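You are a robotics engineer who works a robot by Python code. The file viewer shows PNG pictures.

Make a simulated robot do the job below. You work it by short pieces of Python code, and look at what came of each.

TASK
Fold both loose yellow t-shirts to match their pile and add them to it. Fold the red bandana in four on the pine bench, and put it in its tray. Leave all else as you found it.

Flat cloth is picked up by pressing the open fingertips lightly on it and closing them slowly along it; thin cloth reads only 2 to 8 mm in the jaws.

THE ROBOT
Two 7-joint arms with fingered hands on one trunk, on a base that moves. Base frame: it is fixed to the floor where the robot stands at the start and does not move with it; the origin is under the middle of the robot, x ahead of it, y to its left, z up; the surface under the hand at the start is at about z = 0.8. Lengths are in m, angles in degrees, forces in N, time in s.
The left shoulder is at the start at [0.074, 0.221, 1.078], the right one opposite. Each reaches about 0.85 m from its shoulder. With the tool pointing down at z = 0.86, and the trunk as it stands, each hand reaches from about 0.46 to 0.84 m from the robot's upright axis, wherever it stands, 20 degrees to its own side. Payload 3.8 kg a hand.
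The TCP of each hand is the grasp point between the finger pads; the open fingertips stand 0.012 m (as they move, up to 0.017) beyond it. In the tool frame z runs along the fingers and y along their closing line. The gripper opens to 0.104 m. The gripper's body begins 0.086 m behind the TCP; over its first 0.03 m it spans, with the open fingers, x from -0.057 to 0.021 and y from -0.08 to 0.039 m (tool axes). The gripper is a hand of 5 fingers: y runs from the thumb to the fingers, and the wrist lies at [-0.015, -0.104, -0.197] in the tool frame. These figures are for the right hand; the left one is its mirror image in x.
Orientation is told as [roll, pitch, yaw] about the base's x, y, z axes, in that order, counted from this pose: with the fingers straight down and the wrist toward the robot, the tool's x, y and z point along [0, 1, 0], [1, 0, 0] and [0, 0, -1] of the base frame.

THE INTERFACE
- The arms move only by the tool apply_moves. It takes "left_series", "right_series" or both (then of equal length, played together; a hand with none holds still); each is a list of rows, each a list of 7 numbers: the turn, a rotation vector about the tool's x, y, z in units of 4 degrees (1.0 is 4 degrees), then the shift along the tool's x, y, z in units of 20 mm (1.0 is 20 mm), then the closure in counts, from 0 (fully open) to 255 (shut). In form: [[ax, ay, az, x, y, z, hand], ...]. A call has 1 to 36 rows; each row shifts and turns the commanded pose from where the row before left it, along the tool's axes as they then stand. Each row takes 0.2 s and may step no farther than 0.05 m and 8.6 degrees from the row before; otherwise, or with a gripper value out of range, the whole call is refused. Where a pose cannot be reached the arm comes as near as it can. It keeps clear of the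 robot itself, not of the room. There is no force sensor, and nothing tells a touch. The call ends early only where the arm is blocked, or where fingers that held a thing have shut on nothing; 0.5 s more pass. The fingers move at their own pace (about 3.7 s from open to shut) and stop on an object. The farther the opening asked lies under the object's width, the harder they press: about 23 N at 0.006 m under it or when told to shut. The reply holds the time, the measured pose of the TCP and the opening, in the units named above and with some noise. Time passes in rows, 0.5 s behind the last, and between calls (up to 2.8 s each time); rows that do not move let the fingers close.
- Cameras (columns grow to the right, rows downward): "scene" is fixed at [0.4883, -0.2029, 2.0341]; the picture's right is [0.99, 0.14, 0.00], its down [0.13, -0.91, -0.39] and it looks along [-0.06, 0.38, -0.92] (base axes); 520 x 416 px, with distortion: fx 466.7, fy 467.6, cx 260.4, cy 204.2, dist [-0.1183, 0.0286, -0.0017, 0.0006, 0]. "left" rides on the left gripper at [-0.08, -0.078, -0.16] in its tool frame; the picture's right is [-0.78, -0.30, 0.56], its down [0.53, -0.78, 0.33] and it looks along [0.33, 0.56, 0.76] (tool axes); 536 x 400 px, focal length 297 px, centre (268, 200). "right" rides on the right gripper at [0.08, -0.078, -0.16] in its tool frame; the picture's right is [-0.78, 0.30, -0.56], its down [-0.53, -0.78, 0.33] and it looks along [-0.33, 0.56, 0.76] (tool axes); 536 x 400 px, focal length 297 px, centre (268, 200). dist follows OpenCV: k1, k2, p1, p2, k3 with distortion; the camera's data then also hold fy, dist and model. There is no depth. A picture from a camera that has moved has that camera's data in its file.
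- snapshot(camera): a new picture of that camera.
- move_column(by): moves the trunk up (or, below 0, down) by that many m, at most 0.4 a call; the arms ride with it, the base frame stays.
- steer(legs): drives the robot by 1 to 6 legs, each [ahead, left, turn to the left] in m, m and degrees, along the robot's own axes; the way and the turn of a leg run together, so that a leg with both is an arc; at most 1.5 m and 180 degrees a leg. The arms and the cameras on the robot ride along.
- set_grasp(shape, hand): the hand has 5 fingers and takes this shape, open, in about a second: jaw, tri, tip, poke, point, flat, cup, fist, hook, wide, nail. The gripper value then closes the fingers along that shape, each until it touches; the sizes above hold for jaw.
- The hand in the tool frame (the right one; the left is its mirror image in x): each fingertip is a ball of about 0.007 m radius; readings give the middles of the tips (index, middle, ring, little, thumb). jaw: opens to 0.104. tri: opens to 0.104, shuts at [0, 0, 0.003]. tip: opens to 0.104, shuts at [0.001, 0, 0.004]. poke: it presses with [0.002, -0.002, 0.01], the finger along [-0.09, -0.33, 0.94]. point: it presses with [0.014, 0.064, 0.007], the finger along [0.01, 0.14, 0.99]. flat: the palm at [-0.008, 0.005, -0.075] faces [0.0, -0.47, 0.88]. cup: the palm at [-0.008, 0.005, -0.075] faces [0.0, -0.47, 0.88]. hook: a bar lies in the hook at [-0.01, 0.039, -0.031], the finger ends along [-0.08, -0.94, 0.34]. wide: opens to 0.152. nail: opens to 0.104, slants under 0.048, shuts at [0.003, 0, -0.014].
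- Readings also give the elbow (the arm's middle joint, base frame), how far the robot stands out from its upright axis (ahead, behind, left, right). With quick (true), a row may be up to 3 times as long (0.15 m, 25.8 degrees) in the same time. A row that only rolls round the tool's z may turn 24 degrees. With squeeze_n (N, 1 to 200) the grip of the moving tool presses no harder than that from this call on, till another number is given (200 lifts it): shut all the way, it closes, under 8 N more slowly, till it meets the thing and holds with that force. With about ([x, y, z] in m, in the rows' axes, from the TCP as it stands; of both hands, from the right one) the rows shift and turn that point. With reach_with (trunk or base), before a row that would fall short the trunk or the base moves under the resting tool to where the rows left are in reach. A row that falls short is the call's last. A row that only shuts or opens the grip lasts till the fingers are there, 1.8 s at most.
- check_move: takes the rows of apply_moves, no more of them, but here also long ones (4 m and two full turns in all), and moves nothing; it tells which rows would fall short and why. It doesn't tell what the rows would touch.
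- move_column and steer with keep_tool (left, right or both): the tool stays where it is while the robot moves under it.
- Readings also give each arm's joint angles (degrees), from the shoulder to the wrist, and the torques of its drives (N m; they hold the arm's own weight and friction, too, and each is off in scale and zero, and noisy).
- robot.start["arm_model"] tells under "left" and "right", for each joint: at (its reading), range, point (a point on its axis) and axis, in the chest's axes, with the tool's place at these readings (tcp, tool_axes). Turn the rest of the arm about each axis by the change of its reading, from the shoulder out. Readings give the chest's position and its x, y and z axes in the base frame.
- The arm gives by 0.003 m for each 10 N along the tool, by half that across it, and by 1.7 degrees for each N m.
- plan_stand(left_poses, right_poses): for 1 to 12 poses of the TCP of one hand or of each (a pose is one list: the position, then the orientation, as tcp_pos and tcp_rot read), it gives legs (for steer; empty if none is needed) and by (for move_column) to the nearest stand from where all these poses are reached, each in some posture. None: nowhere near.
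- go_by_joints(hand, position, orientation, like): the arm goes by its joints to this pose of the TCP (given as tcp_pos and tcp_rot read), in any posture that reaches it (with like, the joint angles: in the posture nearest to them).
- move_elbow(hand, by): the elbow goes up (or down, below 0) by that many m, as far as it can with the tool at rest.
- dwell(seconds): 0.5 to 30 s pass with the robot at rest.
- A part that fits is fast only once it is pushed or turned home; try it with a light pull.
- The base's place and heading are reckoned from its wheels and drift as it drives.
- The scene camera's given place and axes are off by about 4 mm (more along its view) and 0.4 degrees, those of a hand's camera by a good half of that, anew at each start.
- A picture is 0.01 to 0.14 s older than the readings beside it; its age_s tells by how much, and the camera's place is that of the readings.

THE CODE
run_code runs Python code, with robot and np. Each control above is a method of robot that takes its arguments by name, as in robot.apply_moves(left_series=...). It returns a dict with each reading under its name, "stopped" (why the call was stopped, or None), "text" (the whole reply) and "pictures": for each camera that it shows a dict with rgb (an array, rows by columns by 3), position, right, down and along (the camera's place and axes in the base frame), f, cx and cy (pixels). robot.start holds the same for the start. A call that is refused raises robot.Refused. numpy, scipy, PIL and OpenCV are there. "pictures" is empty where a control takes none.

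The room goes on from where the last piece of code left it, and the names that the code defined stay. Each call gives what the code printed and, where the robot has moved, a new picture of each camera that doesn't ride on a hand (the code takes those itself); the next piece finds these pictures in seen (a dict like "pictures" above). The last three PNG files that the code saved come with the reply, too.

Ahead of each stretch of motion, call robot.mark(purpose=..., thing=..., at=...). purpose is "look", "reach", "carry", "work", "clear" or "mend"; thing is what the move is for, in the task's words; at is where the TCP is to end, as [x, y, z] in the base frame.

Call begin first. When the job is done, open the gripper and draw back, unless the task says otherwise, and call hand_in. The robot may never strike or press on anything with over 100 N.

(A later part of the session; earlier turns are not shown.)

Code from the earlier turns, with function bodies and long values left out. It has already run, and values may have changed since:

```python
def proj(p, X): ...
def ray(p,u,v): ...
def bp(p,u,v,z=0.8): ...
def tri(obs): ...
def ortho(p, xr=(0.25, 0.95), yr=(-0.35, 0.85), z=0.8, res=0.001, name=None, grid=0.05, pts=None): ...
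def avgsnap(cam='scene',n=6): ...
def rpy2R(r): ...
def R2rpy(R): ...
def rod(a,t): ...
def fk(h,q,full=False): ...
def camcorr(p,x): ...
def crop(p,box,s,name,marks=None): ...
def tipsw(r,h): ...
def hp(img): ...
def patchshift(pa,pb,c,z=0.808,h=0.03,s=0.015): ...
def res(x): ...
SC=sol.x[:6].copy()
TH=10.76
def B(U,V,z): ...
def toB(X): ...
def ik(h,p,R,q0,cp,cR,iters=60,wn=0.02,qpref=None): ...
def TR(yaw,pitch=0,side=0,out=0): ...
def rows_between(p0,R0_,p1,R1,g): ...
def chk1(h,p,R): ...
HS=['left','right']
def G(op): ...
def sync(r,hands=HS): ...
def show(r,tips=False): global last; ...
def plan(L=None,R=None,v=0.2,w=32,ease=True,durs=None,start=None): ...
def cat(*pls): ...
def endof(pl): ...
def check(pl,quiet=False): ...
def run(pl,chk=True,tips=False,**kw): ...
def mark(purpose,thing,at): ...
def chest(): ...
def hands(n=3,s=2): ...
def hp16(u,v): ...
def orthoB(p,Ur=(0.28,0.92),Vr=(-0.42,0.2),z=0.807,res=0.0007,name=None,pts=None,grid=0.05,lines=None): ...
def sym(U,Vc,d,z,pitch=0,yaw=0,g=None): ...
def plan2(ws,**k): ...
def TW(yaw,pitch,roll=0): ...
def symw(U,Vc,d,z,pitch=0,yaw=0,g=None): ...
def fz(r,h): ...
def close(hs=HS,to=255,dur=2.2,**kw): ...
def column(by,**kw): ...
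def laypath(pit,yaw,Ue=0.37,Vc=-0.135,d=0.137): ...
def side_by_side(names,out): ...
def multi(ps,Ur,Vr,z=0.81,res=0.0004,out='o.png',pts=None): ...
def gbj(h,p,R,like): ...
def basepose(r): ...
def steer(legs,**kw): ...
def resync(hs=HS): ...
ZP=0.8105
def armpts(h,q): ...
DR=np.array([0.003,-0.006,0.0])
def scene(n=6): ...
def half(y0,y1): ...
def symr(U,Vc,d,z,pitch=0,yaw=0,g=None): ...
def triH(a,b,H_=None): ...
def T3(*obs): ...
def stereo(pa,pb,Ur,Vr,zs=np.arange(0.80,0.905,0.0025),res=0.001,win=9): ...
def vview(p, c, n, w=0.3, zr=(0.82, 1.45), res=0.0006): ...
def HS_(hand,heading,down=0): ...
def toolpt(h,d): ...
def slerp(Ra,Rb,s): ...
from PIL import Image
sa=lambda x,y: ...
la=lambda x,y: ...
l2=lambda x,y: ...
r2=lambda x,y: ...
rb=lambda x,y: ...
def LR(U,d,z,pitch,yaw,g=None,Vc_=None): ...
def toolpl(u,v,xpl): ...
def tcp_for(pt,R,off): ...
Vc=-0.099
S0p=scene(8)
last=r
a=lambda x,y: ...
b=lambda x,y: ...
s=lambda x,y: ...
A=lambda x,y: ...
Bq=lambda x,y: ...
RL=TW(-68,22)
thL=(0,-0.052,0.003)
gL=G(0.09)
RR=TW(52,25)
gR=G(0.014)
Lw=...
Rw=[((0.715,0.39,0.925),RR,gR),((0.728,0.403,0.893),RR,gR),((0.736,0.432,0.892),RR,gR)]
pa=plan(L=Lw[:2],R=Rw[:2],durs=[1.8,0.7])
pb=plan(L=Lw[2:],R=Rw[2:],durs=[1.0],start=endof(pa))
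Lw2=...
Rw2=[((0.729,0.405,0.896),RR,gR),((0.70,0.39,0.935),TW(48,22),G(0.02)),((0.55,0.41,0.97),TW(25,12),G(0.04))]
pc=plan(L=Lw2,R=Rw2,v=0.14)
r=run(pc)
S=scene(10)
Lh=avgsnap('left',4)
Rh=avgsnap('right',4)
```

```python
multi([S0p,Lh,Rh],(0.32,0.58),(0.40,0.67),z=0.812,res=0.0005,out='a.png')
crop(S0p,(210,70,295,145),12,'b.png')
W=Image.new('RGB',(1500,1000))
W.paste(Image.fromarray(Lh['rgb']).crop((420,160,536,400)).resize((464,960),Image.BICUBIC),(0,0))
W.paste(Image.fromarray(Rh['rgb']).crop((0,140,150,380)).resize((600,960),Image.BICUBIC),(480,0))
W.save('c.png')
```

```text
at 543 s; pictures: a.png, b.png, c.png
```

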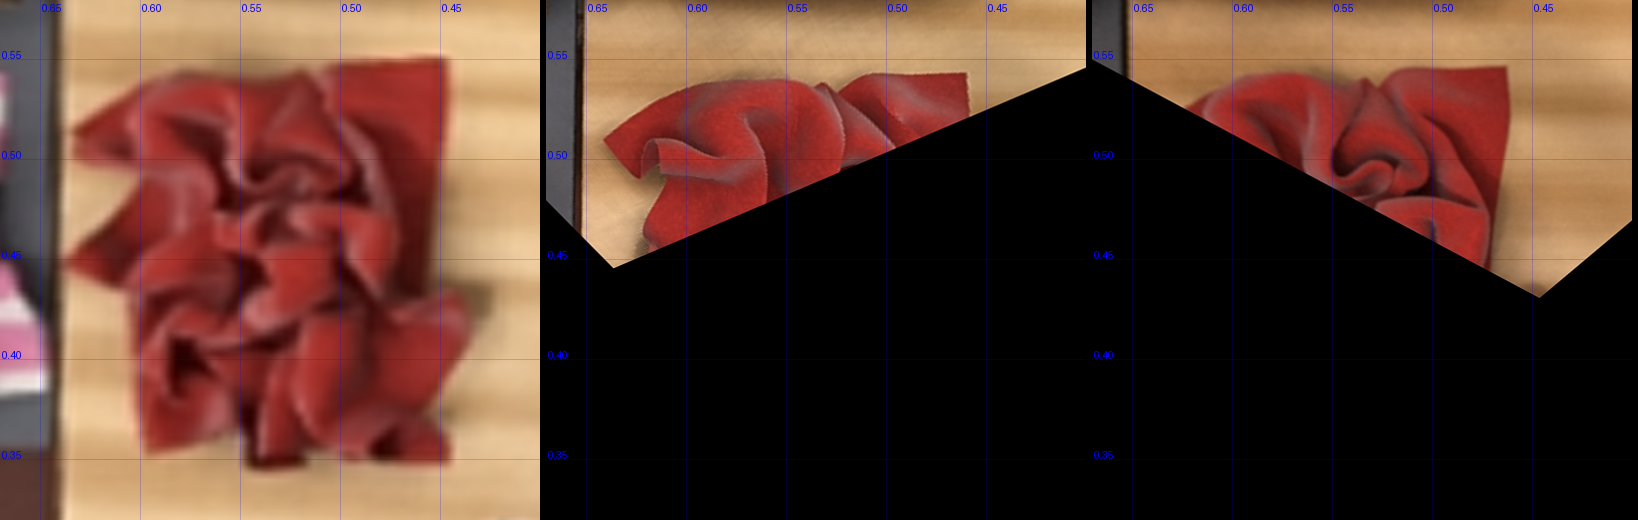

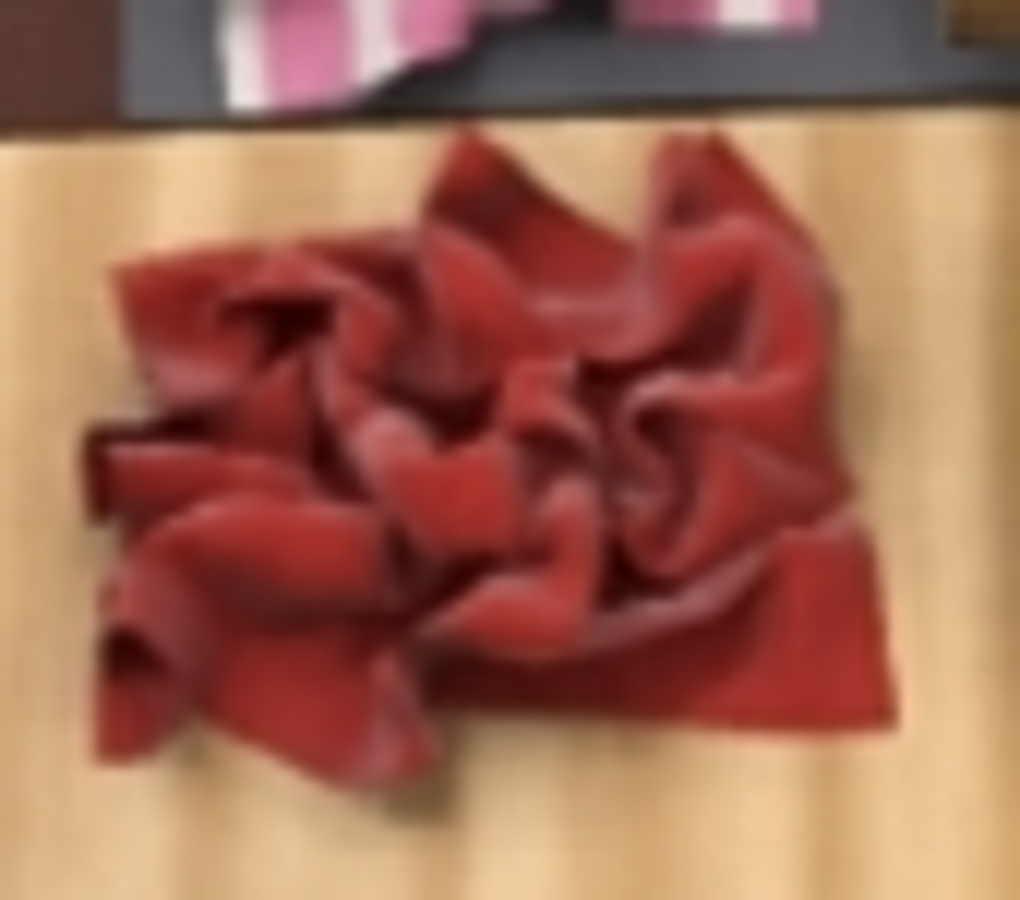

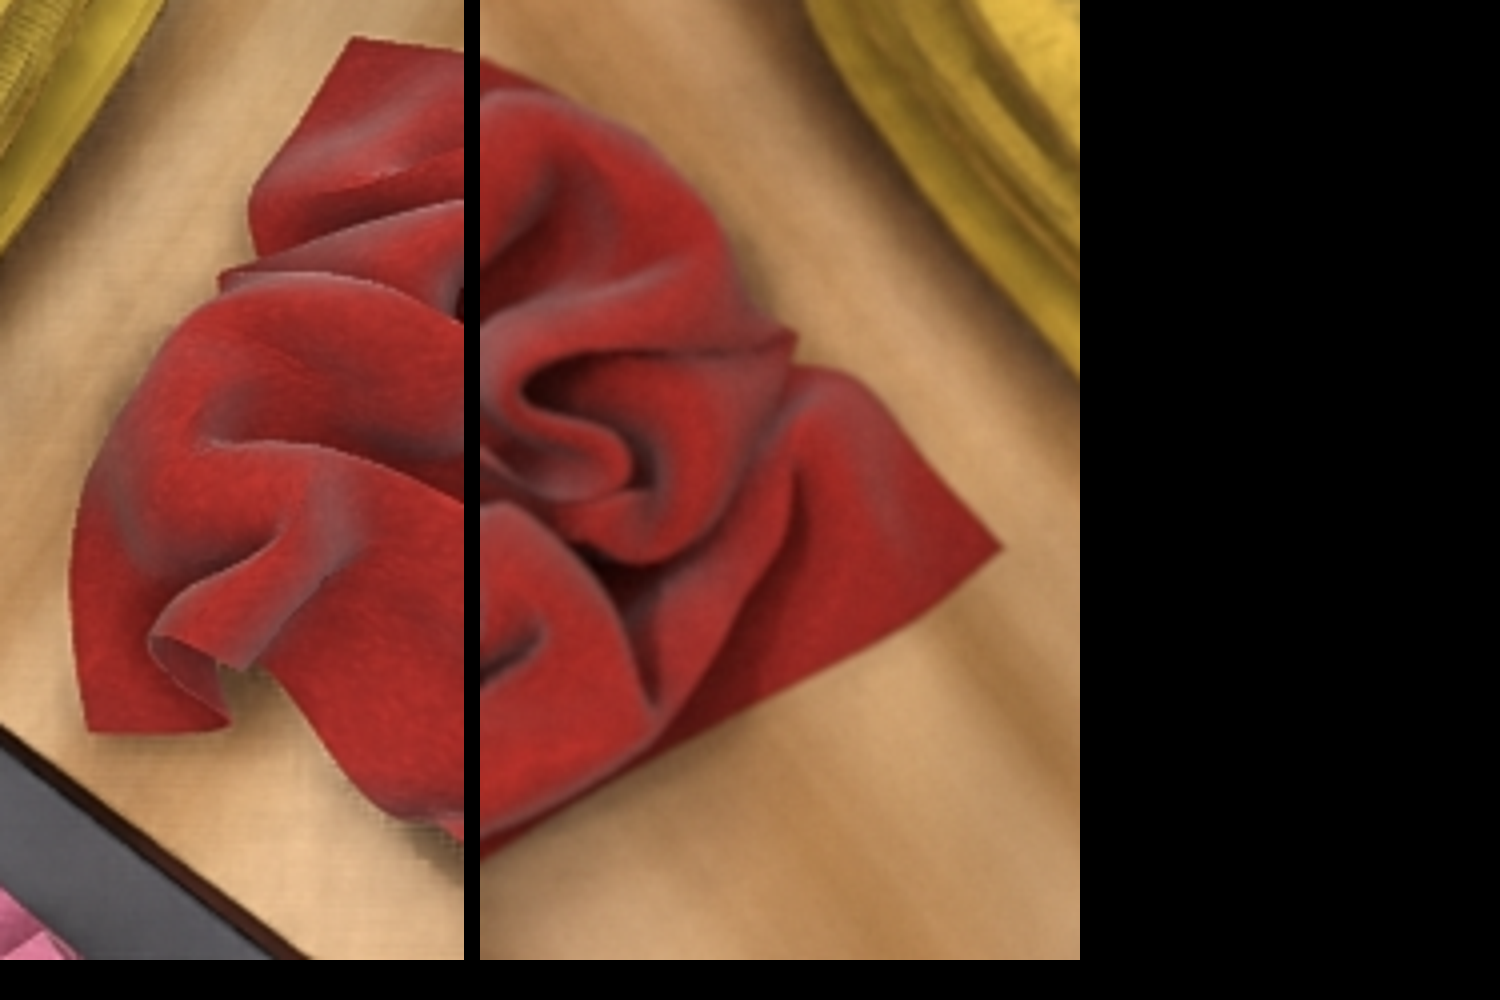

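```python
for k in ['L0','R0','Ll','Rr','Rq','L0d']:
    p=globals()[k]
    print(k,np.round(toB(p['position']),3),[np.round(proj(p,B(U,V,0.803))[0]) for U,V in [(0.352,0.603),(0.347,0.452),(0.549,0.461),(0.513,0.642)]])
S=scene(16)
orthoB(S0p,(0.31,0.58),(0.41,0.67),z=0.805,res=0.0003,name='a.png')
```

```text
L0 [0.35  0.325 1.185] [array([280., 463.]), array([383., 401.]), array([287., 258.]), array([214., 350.])]
R0 [0.367 0.075 1.134] [array([-9820., -1144.]), array([-1560.,   128.]), array([-535., -135.]), array([-2065.,  -681.])]
Ll [0.446 0.568 1.108] [array([848., 648.]), array([1099.,  344.]), array([494., 192.]), array([425., 393.])]
Rr [0.511 0.39  1.128] [array([-478.,  154.]), array([-397.,  429.]), array([ 66., 240.]), array([-70.,  74.])]
Rq [0.61 0.3  1.09] [array([-10000.,  -4323.]), array([-4030.,  2165.]), array([-340.,  265.]), array([-1307.,   -24.])]
L0d [0.35  0.331 1.185] [array([284., 460.]), array([388., 398.]), array([290., 256.]), array([216., 348.])]
at 543 s; pictures: a.png
```

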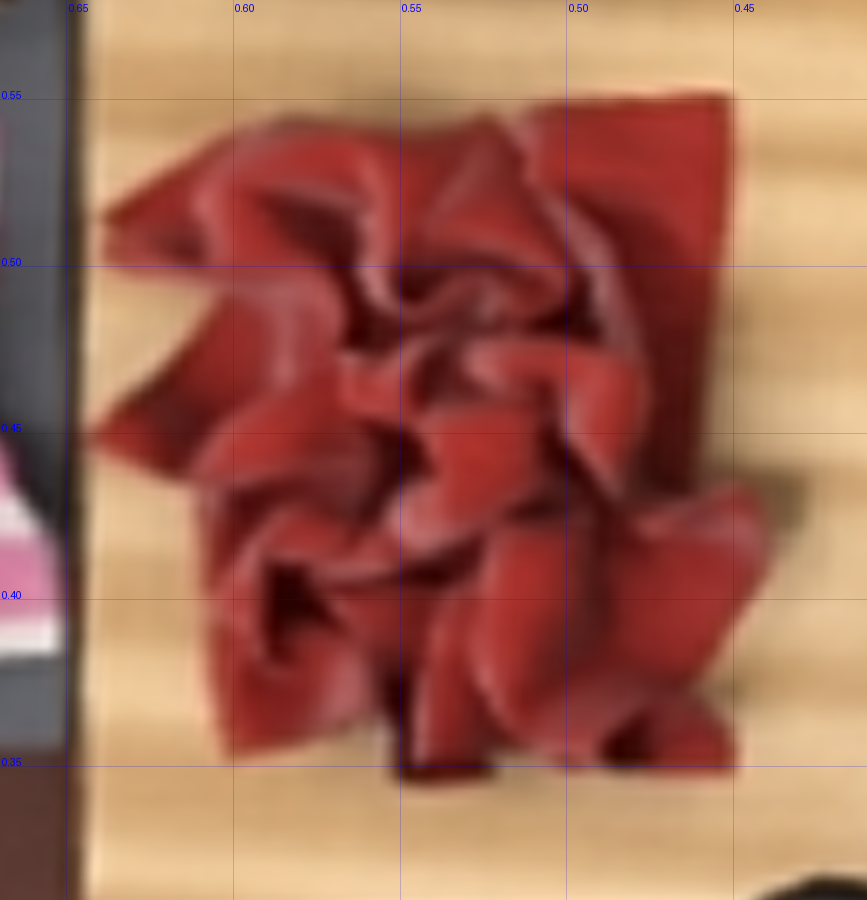

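```python
import inspect
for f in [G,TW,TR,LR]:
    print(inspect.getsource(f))
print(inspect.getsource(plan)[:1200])
s=scene(8)
crop(s,(0,0,520,416),2,'scene.png')
orthoB(s,(0.25,0.92),(-0.4,0.75),z=0.805,res=0.001,name='o.png')
hh=hands()
```

```text
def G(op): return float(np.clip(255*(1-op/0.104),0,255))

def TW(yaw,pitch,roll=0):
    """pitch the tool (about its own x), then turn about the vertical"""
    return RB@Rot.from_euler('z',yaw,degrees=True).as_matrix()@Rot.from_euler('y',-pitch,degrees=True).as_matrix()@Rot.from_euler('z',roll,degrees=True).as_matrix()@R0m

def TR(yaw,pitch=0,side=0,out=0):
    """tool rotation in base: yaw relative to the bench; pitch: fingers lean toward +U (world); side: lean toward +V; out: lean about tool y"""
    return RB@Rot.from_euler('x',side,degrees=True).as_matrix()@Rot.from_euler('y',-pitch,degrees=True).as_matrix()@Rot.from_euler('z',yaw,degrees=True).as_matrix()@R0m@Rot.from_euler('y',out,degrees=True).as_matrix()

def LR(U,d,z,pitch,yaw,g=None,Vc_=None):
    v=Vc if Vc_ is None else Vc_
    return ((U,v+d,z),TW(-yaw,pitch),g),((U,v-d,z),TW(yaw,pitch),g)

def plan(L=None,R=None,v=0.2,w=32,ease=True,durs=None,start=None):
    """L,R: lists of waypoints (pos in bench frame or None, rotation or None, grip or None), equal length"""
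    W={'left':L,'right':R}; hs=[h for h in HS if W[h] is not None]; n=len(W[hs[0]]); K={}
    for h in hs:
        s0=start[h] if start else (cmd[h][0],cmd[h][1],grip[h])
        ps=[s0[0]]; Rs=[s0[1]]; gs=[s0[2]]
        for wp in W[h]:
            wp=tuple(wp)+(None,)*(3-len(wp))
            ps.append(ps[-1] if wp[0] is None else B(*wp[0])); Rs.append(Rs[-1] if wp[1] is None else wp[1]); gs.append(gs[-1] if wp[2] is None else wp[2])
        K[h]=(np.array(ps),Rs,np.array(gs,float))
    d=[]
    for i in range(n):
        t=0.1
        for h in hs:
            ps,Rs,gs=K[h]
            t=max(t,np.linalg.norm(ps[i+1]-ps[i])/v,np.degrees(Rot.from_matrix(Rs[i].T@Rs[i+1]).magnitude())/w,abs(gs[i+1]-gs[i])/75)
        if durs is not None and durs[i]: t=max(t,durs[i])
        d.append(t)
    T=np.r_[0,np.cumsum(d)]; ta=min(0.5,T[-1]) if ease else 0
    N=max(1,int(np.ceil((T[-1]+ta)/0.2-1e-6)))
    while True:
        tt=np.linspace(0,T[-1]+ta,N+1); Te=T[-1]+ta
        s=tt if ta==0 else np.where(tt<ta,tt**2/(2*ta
at 543 s; pictures: scene.png, o.png, hands.png
```

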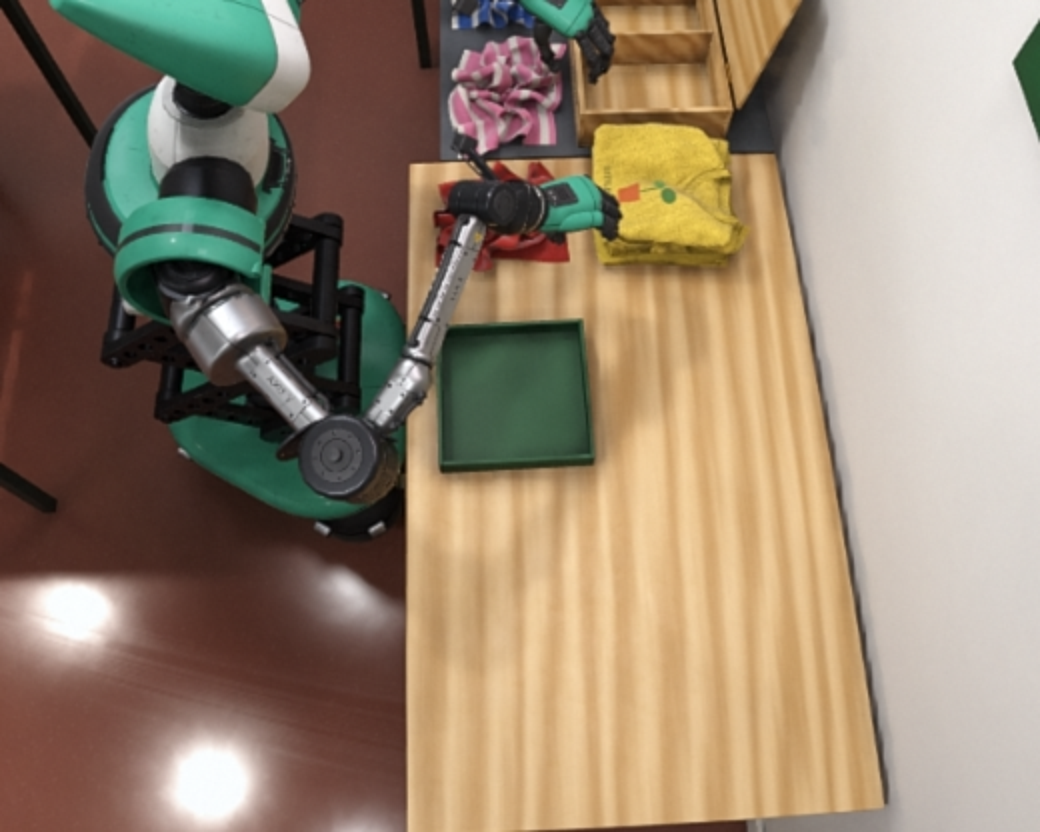

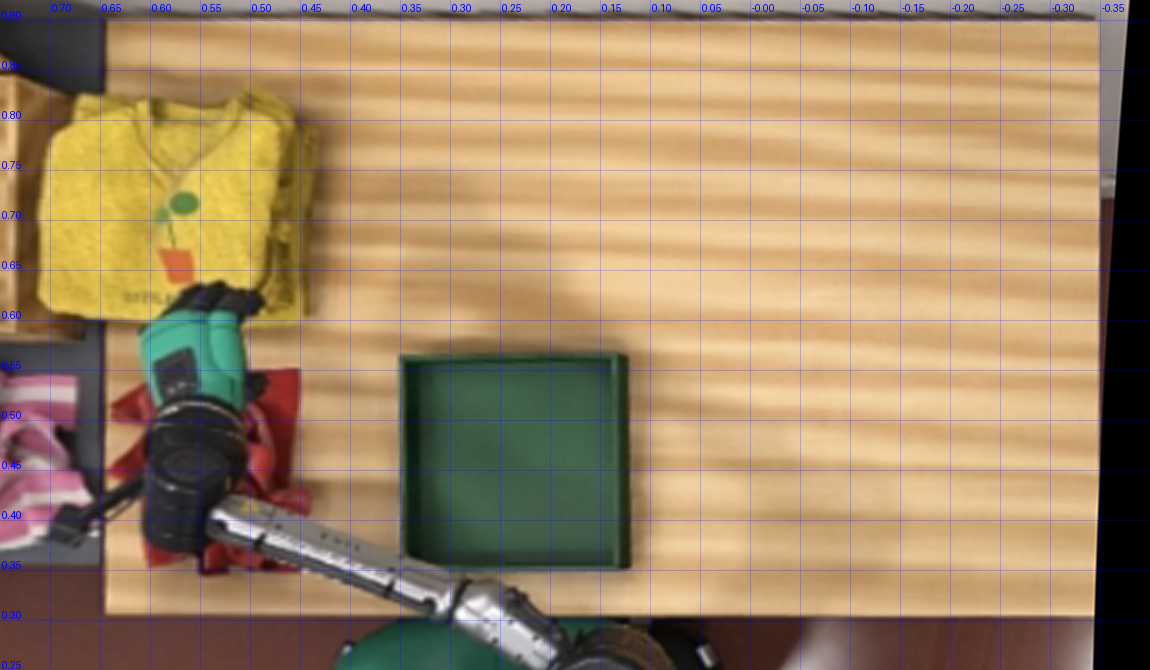

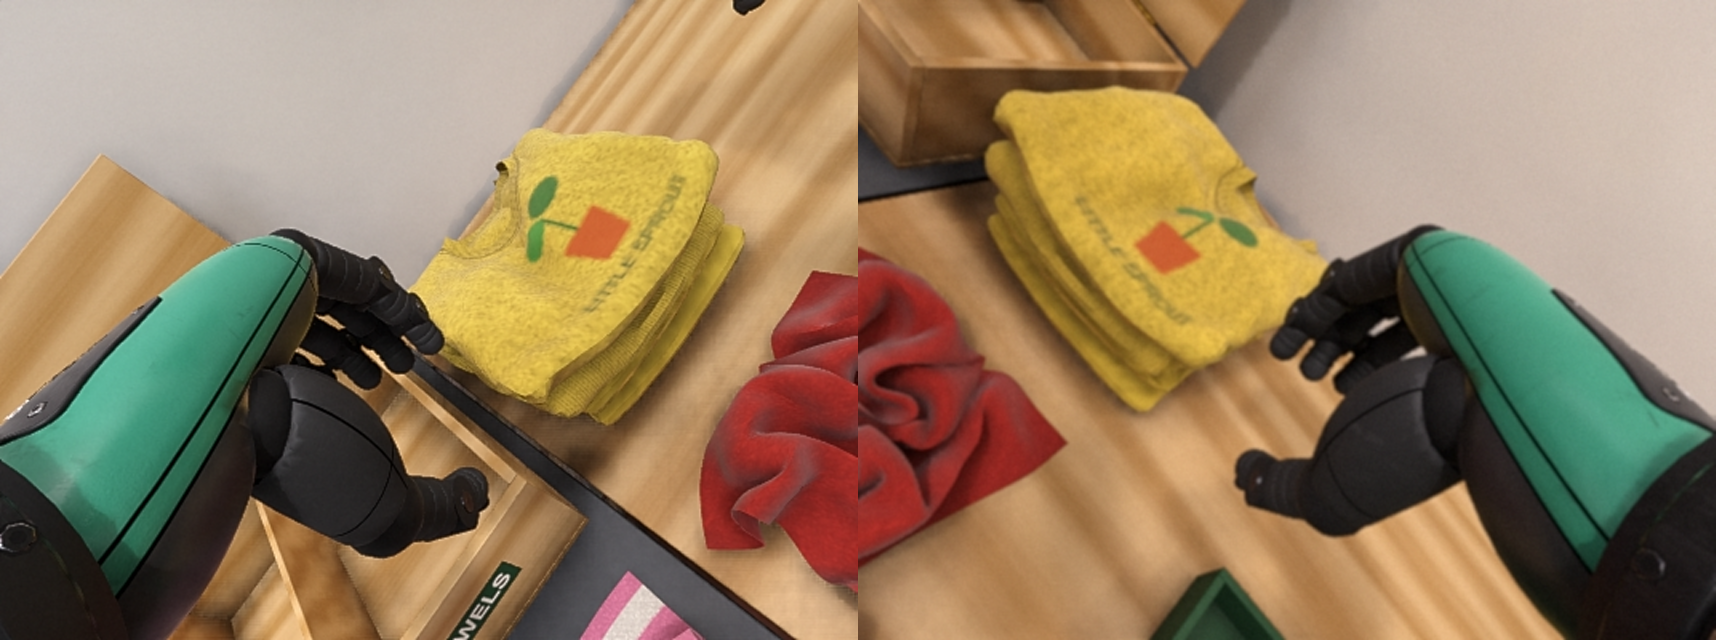

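```python
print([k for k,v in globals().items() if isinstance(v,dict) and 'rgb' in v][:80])
p0=camcorr(robot.start['pictures']['scene'],SC); p0['position']=p0['position']+B(*DR)
multi([p0,s],(0.28,0.62),(0.38,0.70),z=0.805,res=0.0004,out='o.png')
multi([hh['left'],hh['right']],(0.28,0.62),(0.38,0.70),z=0.805,res=0.0004,out='o2.png')
```

```text
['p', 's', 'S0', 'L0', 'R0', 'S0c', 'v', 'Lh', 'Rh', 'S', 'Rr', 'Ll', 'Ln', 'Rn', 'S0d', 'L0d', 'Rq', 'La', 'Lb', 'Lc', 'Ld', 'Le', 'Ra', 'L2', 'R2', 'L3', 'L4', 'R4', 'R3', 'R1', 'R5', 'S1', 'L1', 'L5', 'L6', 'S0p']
at 543 s; pictures: o.png, o2.png
```

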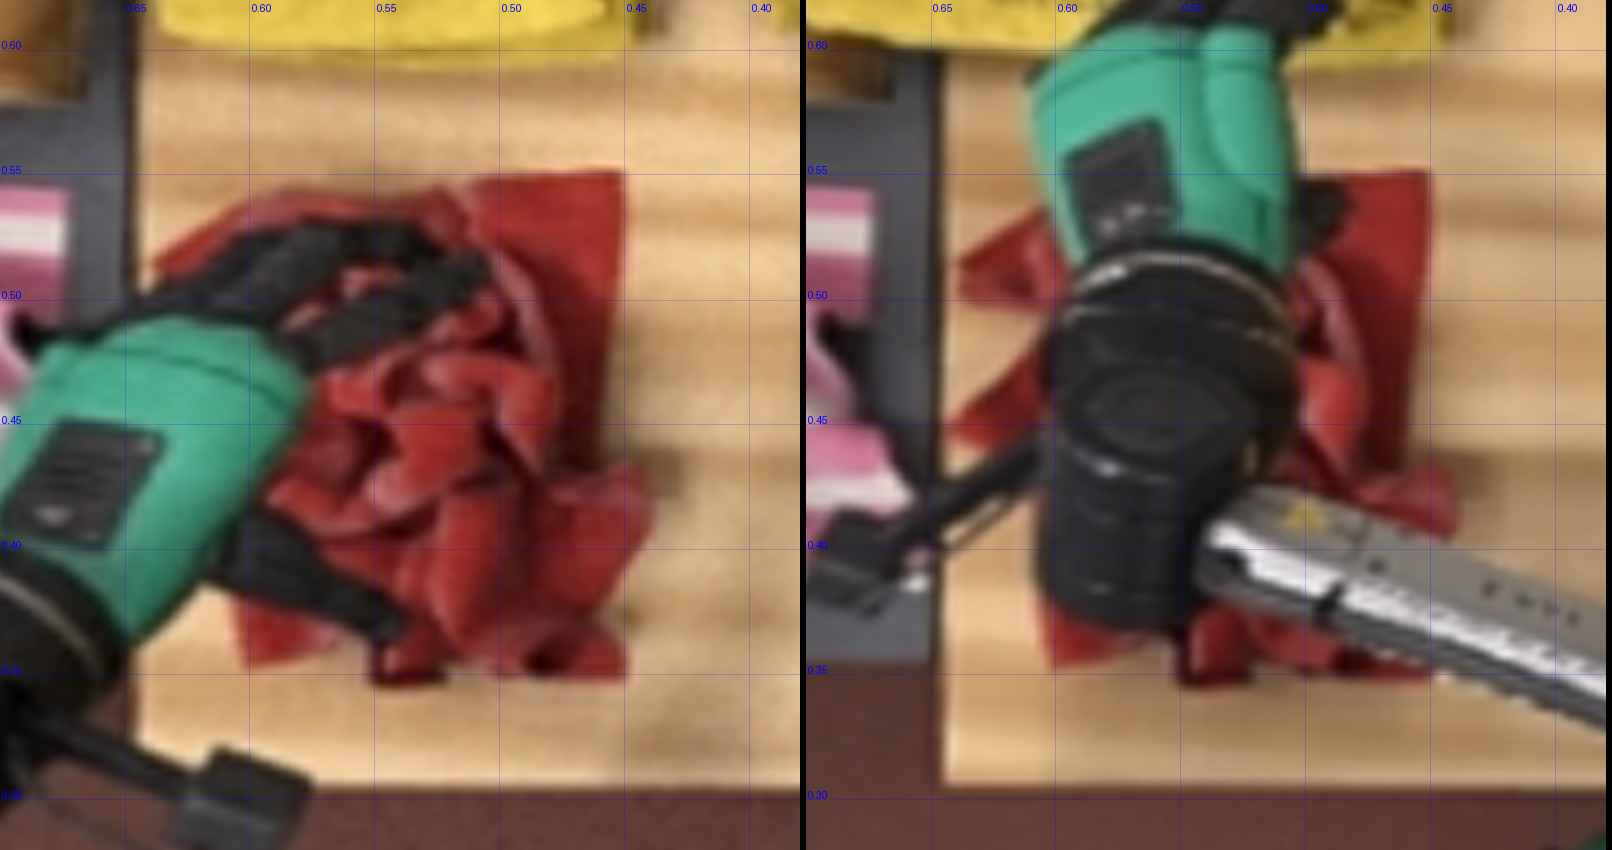

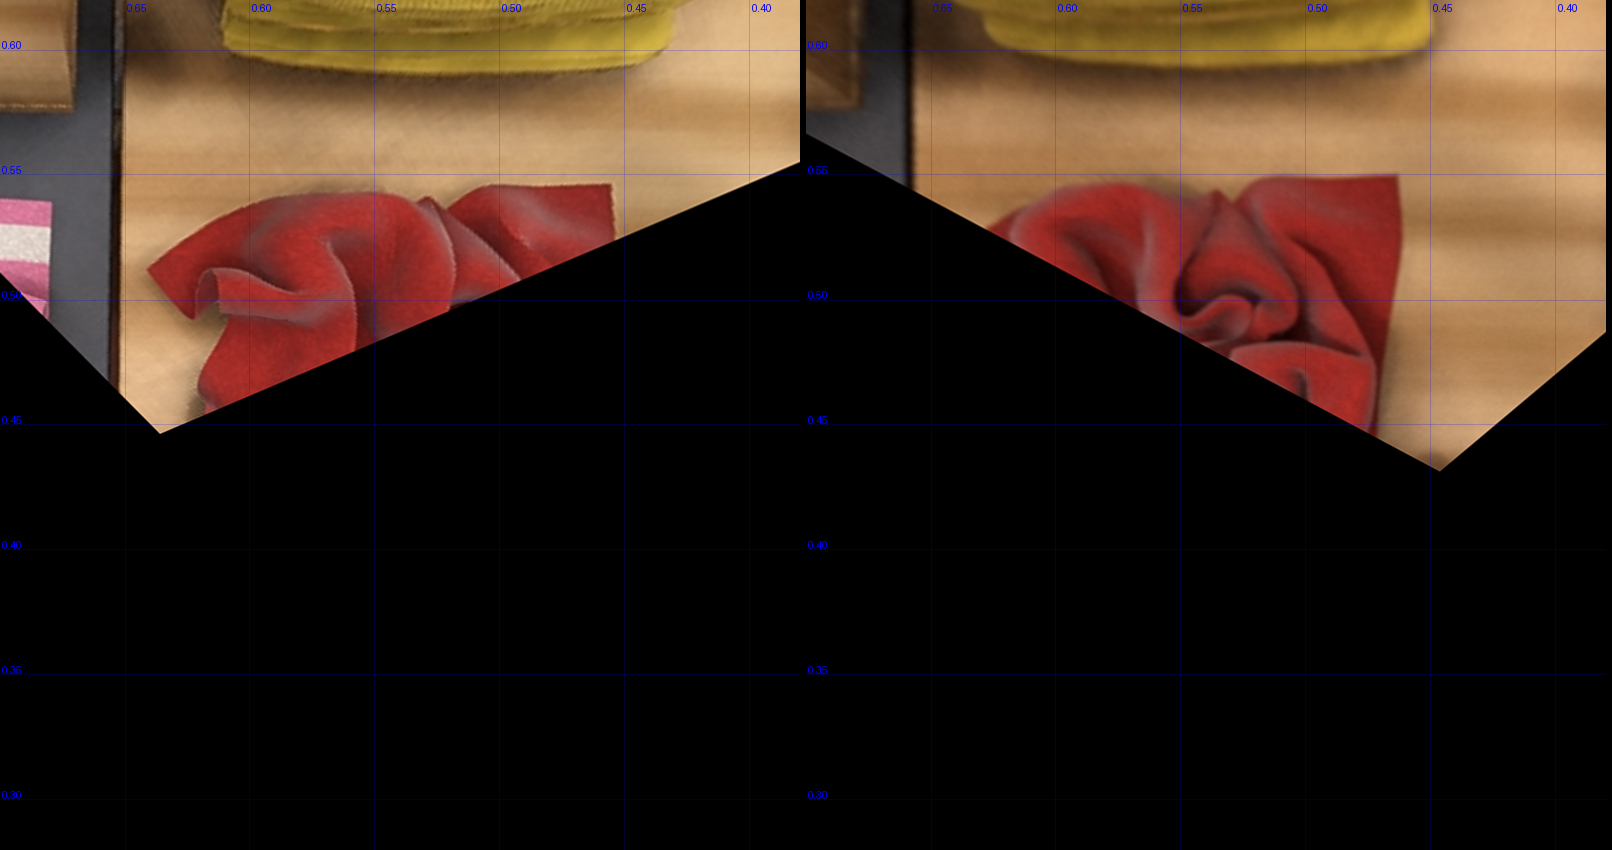

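```python
for u,v in [(52,508),(92,140),(425,66)]:
    print(np.round(toB(bp(s,u/2,v/2,0.0)),3))
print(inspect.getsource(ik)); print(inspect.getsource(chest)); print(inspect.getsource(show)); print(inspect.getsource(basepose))
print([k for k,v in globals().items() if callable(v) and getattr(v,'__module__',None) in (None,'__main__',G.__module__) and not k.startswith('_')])
print(TH,Vc,ZP,DR,SC)
```

```text
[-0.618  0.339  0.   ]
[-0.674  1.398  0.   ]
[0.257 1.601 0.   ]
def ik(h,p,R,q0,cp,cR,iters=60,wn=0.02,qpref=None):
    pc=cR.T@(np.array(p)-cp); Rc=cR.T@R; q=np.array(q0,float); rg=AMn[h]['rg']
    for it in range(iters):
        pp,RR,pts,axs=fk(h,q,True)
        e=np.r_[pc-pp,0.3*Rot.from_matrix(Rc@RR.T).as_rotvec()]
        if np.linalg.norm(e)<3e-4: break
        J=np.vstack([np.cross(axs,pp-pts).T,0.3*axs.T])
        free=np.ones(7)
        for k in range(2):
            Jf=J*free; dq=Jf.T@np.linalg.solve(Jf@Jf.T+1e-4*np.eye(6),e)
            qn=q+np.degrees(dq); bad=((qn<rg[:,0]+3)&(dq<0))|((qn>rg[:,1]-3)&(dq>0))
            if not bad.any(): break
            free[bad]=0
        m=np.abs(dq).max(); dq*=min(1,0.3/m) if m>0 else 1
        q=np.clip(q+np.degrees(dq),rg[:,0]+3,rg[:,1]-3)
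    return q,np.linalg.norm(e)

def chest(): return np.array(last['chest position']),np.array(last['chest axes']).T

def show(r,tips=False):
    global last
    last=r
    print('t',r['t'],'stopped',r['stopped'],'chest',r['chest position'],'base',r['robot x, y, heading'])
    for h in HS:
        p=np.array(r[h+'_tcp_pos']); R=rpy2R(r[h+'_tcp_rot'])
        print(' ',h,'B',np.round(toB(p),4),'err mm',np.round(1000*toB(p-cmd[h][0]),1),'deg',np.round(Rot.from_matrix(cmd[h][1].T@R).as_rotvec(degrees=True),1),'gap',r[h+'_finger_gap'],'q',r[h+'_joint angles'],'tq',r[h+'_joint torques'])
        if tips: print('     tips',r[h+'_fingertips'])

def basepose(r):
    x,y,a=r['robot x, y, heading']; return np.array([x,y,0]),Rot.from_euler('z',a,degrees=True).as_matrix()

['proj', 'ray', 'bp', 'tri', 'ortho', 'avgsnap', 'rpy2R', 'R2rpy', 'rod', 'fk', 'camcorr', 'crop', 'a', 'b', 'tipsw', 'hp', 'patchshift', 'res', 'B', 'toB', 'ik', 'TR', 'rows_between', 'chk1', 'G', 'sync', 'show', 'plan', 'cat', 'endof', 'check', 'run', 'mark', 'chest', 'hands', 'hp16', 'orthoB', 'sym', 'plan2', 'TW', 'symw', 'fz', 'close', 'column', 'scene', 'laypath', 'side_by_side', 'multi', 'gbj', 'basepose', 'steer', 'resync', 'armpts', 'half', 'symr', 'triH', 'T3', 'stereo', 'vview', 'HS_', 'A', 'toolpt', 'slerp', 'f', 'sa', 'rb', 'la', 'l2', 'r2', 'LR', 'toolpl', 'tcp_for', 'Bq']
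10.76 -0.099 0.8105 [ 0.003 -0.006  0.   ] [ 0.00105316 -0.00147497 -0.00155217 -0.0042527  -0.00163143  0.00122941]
at 543 s; pictures: none, as the robot has not moved
```

```python
mark('reach','red bandana',(0.362,0.595,0.811))
steer([[-0.125,0,0.0]]); resync()
s=scene(8); hh=hands()
multi([s,hh['left'],hh['right']],(0.28,0.62),(0.40,0.68),z=0.805,res=0.0005,out='o.png')
```

```text
t 544.7 stopped None chest [-0.1738, 0.482, 1.0864] base [-0.2102, 0.4752, 10.5]
  left B [0.4349 0.6625 0.99  ] err mm [0.7 1.1 0. ] deg [0.2 0.1 0.3] gap 0.0499 q [71.4, 59.3, -39.9, 119.7, 67.8, -69.4, 21.8] tq [11.64, 3.45, 7.32, 0.96, -0.22, 0.79, 0.15]
  right B [0.4237 0.4117 0.97  ] err mm [-0.9  0.3  0. ] deg [-0.1  0.  -0. ] gap 0.0378 q [93.1, 55.0, -68.0, 122.0, 60.3, -67.2, 43.2] tq [12.27, -0.06, 5.77, 1.04, -0.59, 0.72, -0.03]
base in bench frame [-0.1178  0.5061  0.    ] -0.2599999999999998
resync left [-0.5  0.5  0.8] vs measured [-1.3 -0.7  0.8]
resync right [-1.3  0.3  0.5] vs measured [-0.4 -0.   0.5]
at 545 s; pictures: scene, hands.png, o.png
```

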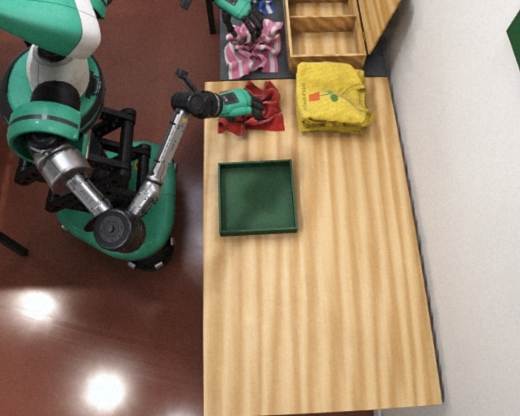

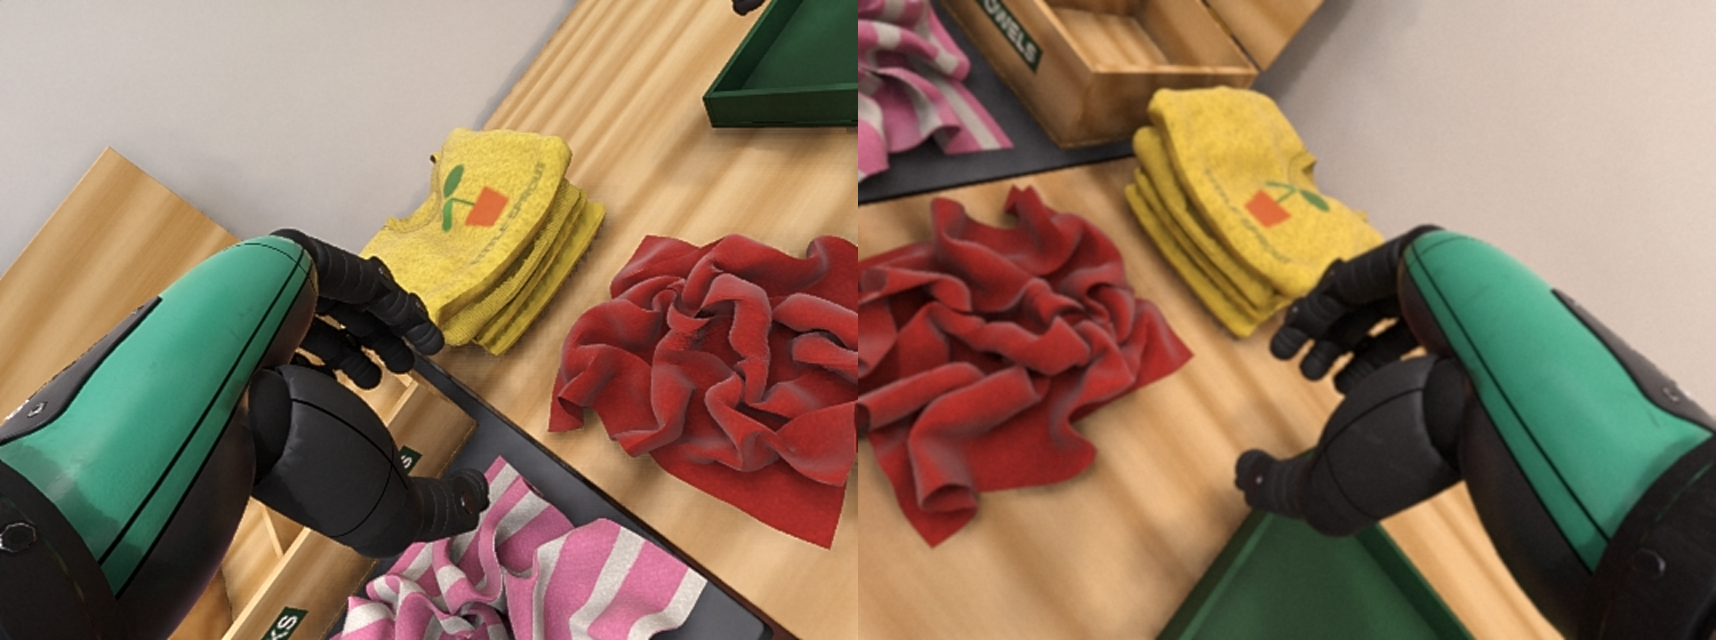

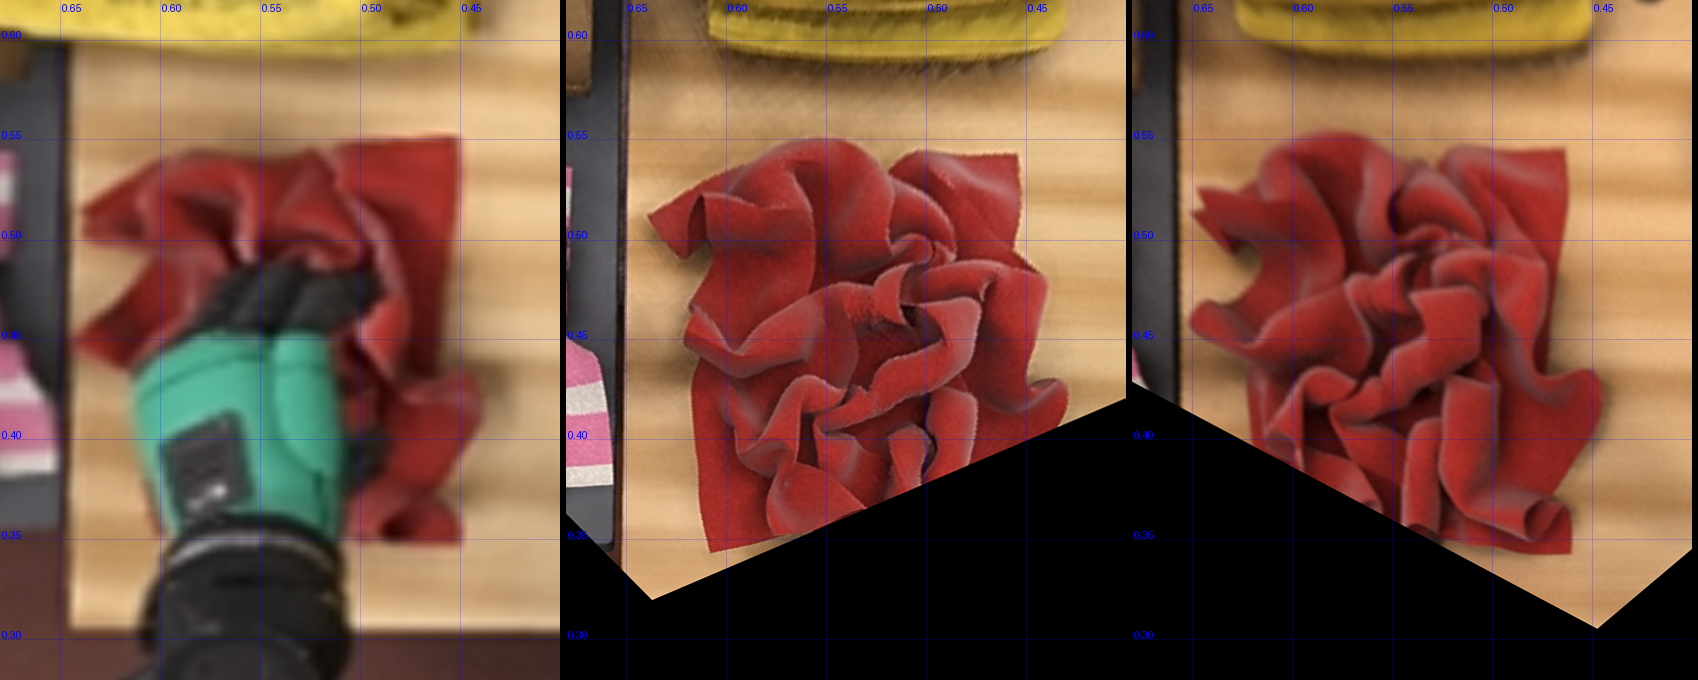

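```python
crop(hh['right'],(0,230,140,360),8,'a.png'); crop(hh['left'],(400,230,536,360),8,'b.png')
for z in (0.803,):
    print('NL',np.round(toB(bp(hh['left'],832/1.6-.5,549/1.6-.5,z)),4))
    print('NR',np.round(toB(bp(hh['right'],(933-858)/1.6-.5,547/1.6-.5,z)),4))
print(toB(hh['left']['position']),toB(hh['right']['position']))
crop(s,(210,105,260,145),20,'c.png')
```

```text
NL [0.3435 0.607  0.803 ]
NR [0.3442 0.4612 0.803 ]
[0.29610028 0.65076121 1.1263    ] [0.29092322 0.43819028 1.1097    ]
at 545 s; pictures: a.png, b.png, c.png
```

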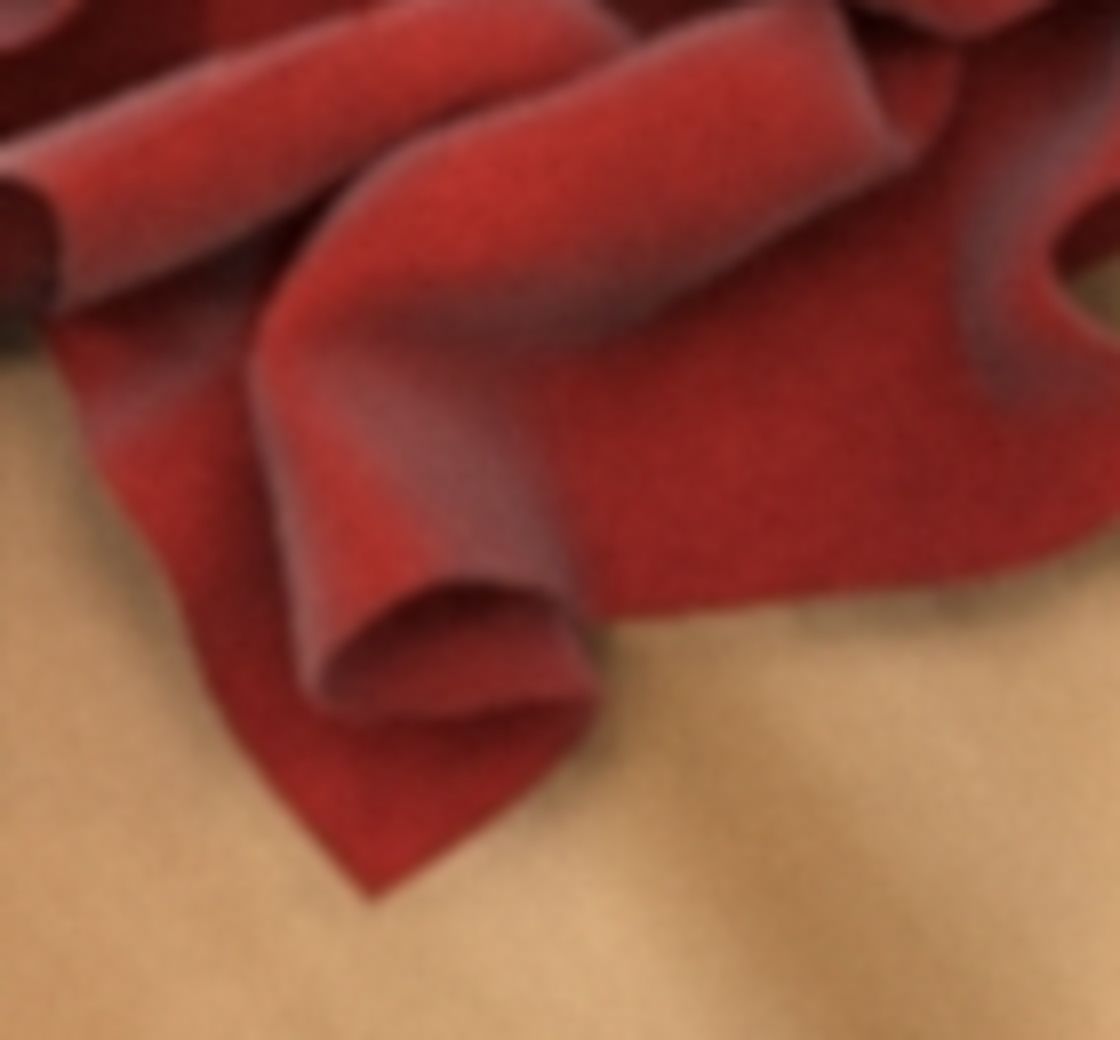

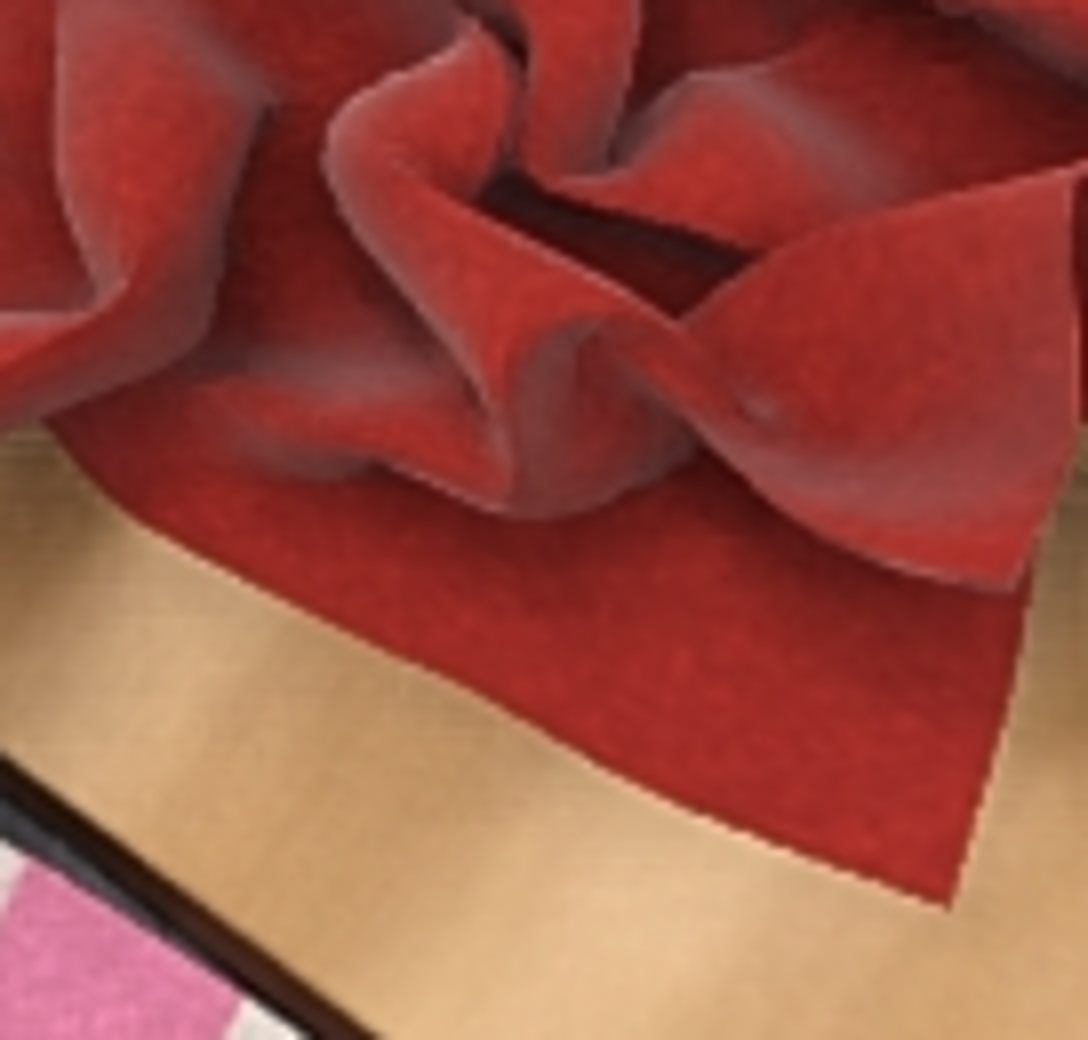

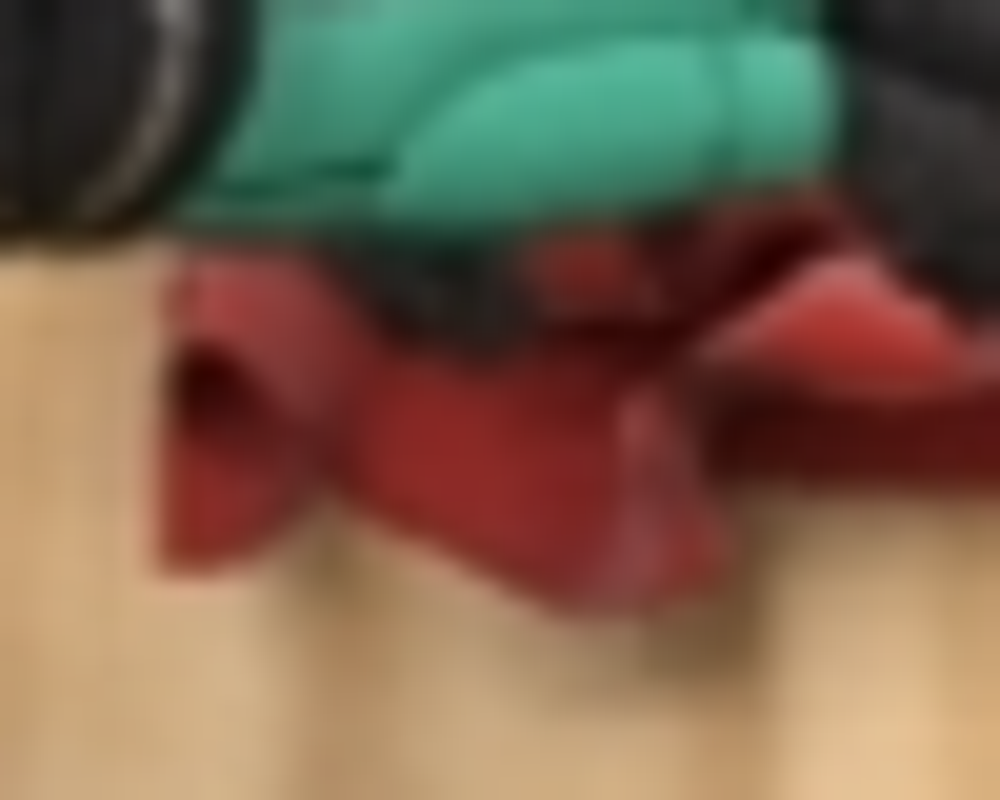

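```python
def thoff(o): return (0,-(o/2+0.009),0.003)
for nm,(u,v),z in [('tip',(372,903),0.803),('rim mid',(460,720),0.812),('rim L',(315,695),0.818),('fold R',(600,700),0.807),('edge',(600,622),0.803),('edge2',(950,580),0.803)]:
    print(nm,np.round(toB(bp(hh['right'],u/8-.5,230+v/8-.5,z)),4))
RS=TW(12,0); RLp=TW(-30,0)
pS=tcp_for((0.3495,0.4665,0.807),RS,thoff(0.03)); pL=tcp_for((0.343,0.605,0.807),RLp,thoff(0.027))
print(pS,pL)
pl=plan(L=[((pL[0]+0.005,pL[1]+0.03,0.87),TW(-35,0),G(0.027))],R=[((pS[0]-0.004,pS[1]-0.004,0.85),RS,G(0.03))])
check(pl)
for h in HS:
    q,e=ik(h,pl[h]['p'][-1],pl[h]['R'][-1],last[h+'_joint angles'],*chest()); print(h,np.round(q),e,armpts(h,q))
```

```text
tip [0.3436 0.4608 0.803 ]
rim mid [0.3561 0.4698 0.812 ]
rim L [0.3474 0.479  0.818 ]
fold R [0.3673 0.4638 0.807 ]
edge [0.3727 0.471  0.803 ]
edge2 [0.4018 0.4519 0.803 ]
(np.float64(0.3729755424176113), np.float64(0.47148988057962626), np.float64(0.81)) (np.float64(0.3624855715851499), np.float64(0.59375), np.float64(0.81))
check 7 rows: every row is in reach
left [ 64.  57. -50. 127.  61. -73.  26.] 4.795703879381352e-06 [[-0.04   0.727  1.078]
 [ 0.111  0.958  0.98 ]
 [ 0.291  0.696  1.067]]
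right [ 87.  41. -79. 123.  45. -83.  69.] 0.00013914802531671809 [[-0.044  0.285  1.078]
 [ 0.187  0.114  1.015]
 [ 0.27   0.431  1.047]]
at 545 s; pictures: scene
```

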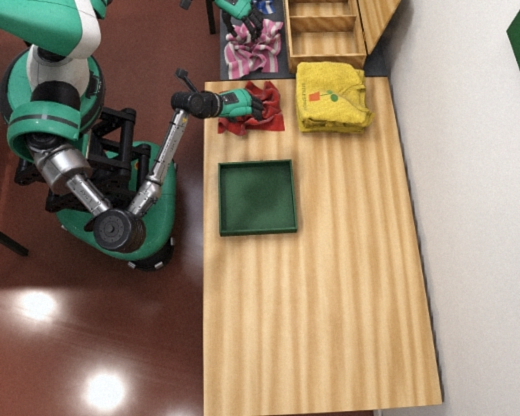

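```python
r=robot.snapshot(camera='scene'); print(r['t'],np.round(toB(r['left_tcp_pos']),3),np.round(toB(r['right_tcp_pos']),3))
mark('reach','red bandana',pS)
pl=plan(L=[((pL[0]+0.005,pL[1]+0.03,0.87),TW(-35,0),G(0.027))],R=[((pS[0]-0.004,pS[1]-0.004,0.85),RS,G(0.03))])
run(pl,tips=True)
hh=hands(4)
multi([hh['left'],hh['right']],(0.29,0.47),(0.42,0.66),z=0.804,res=0.0003,out='o.png')
```

```text
Traceback (most recent call last):
  File "code179", line 1, in <module>
    r=robot.snapshot(camera='scene'); print(r['t'],np.round(toB(r['left_tcp_pos']),3),np.round(toB(r['right_tcp_pos']),3))
                                            ~^^^^^
KeyError: 't'
at 545 s; pictures: none, as the robot has not moved
```

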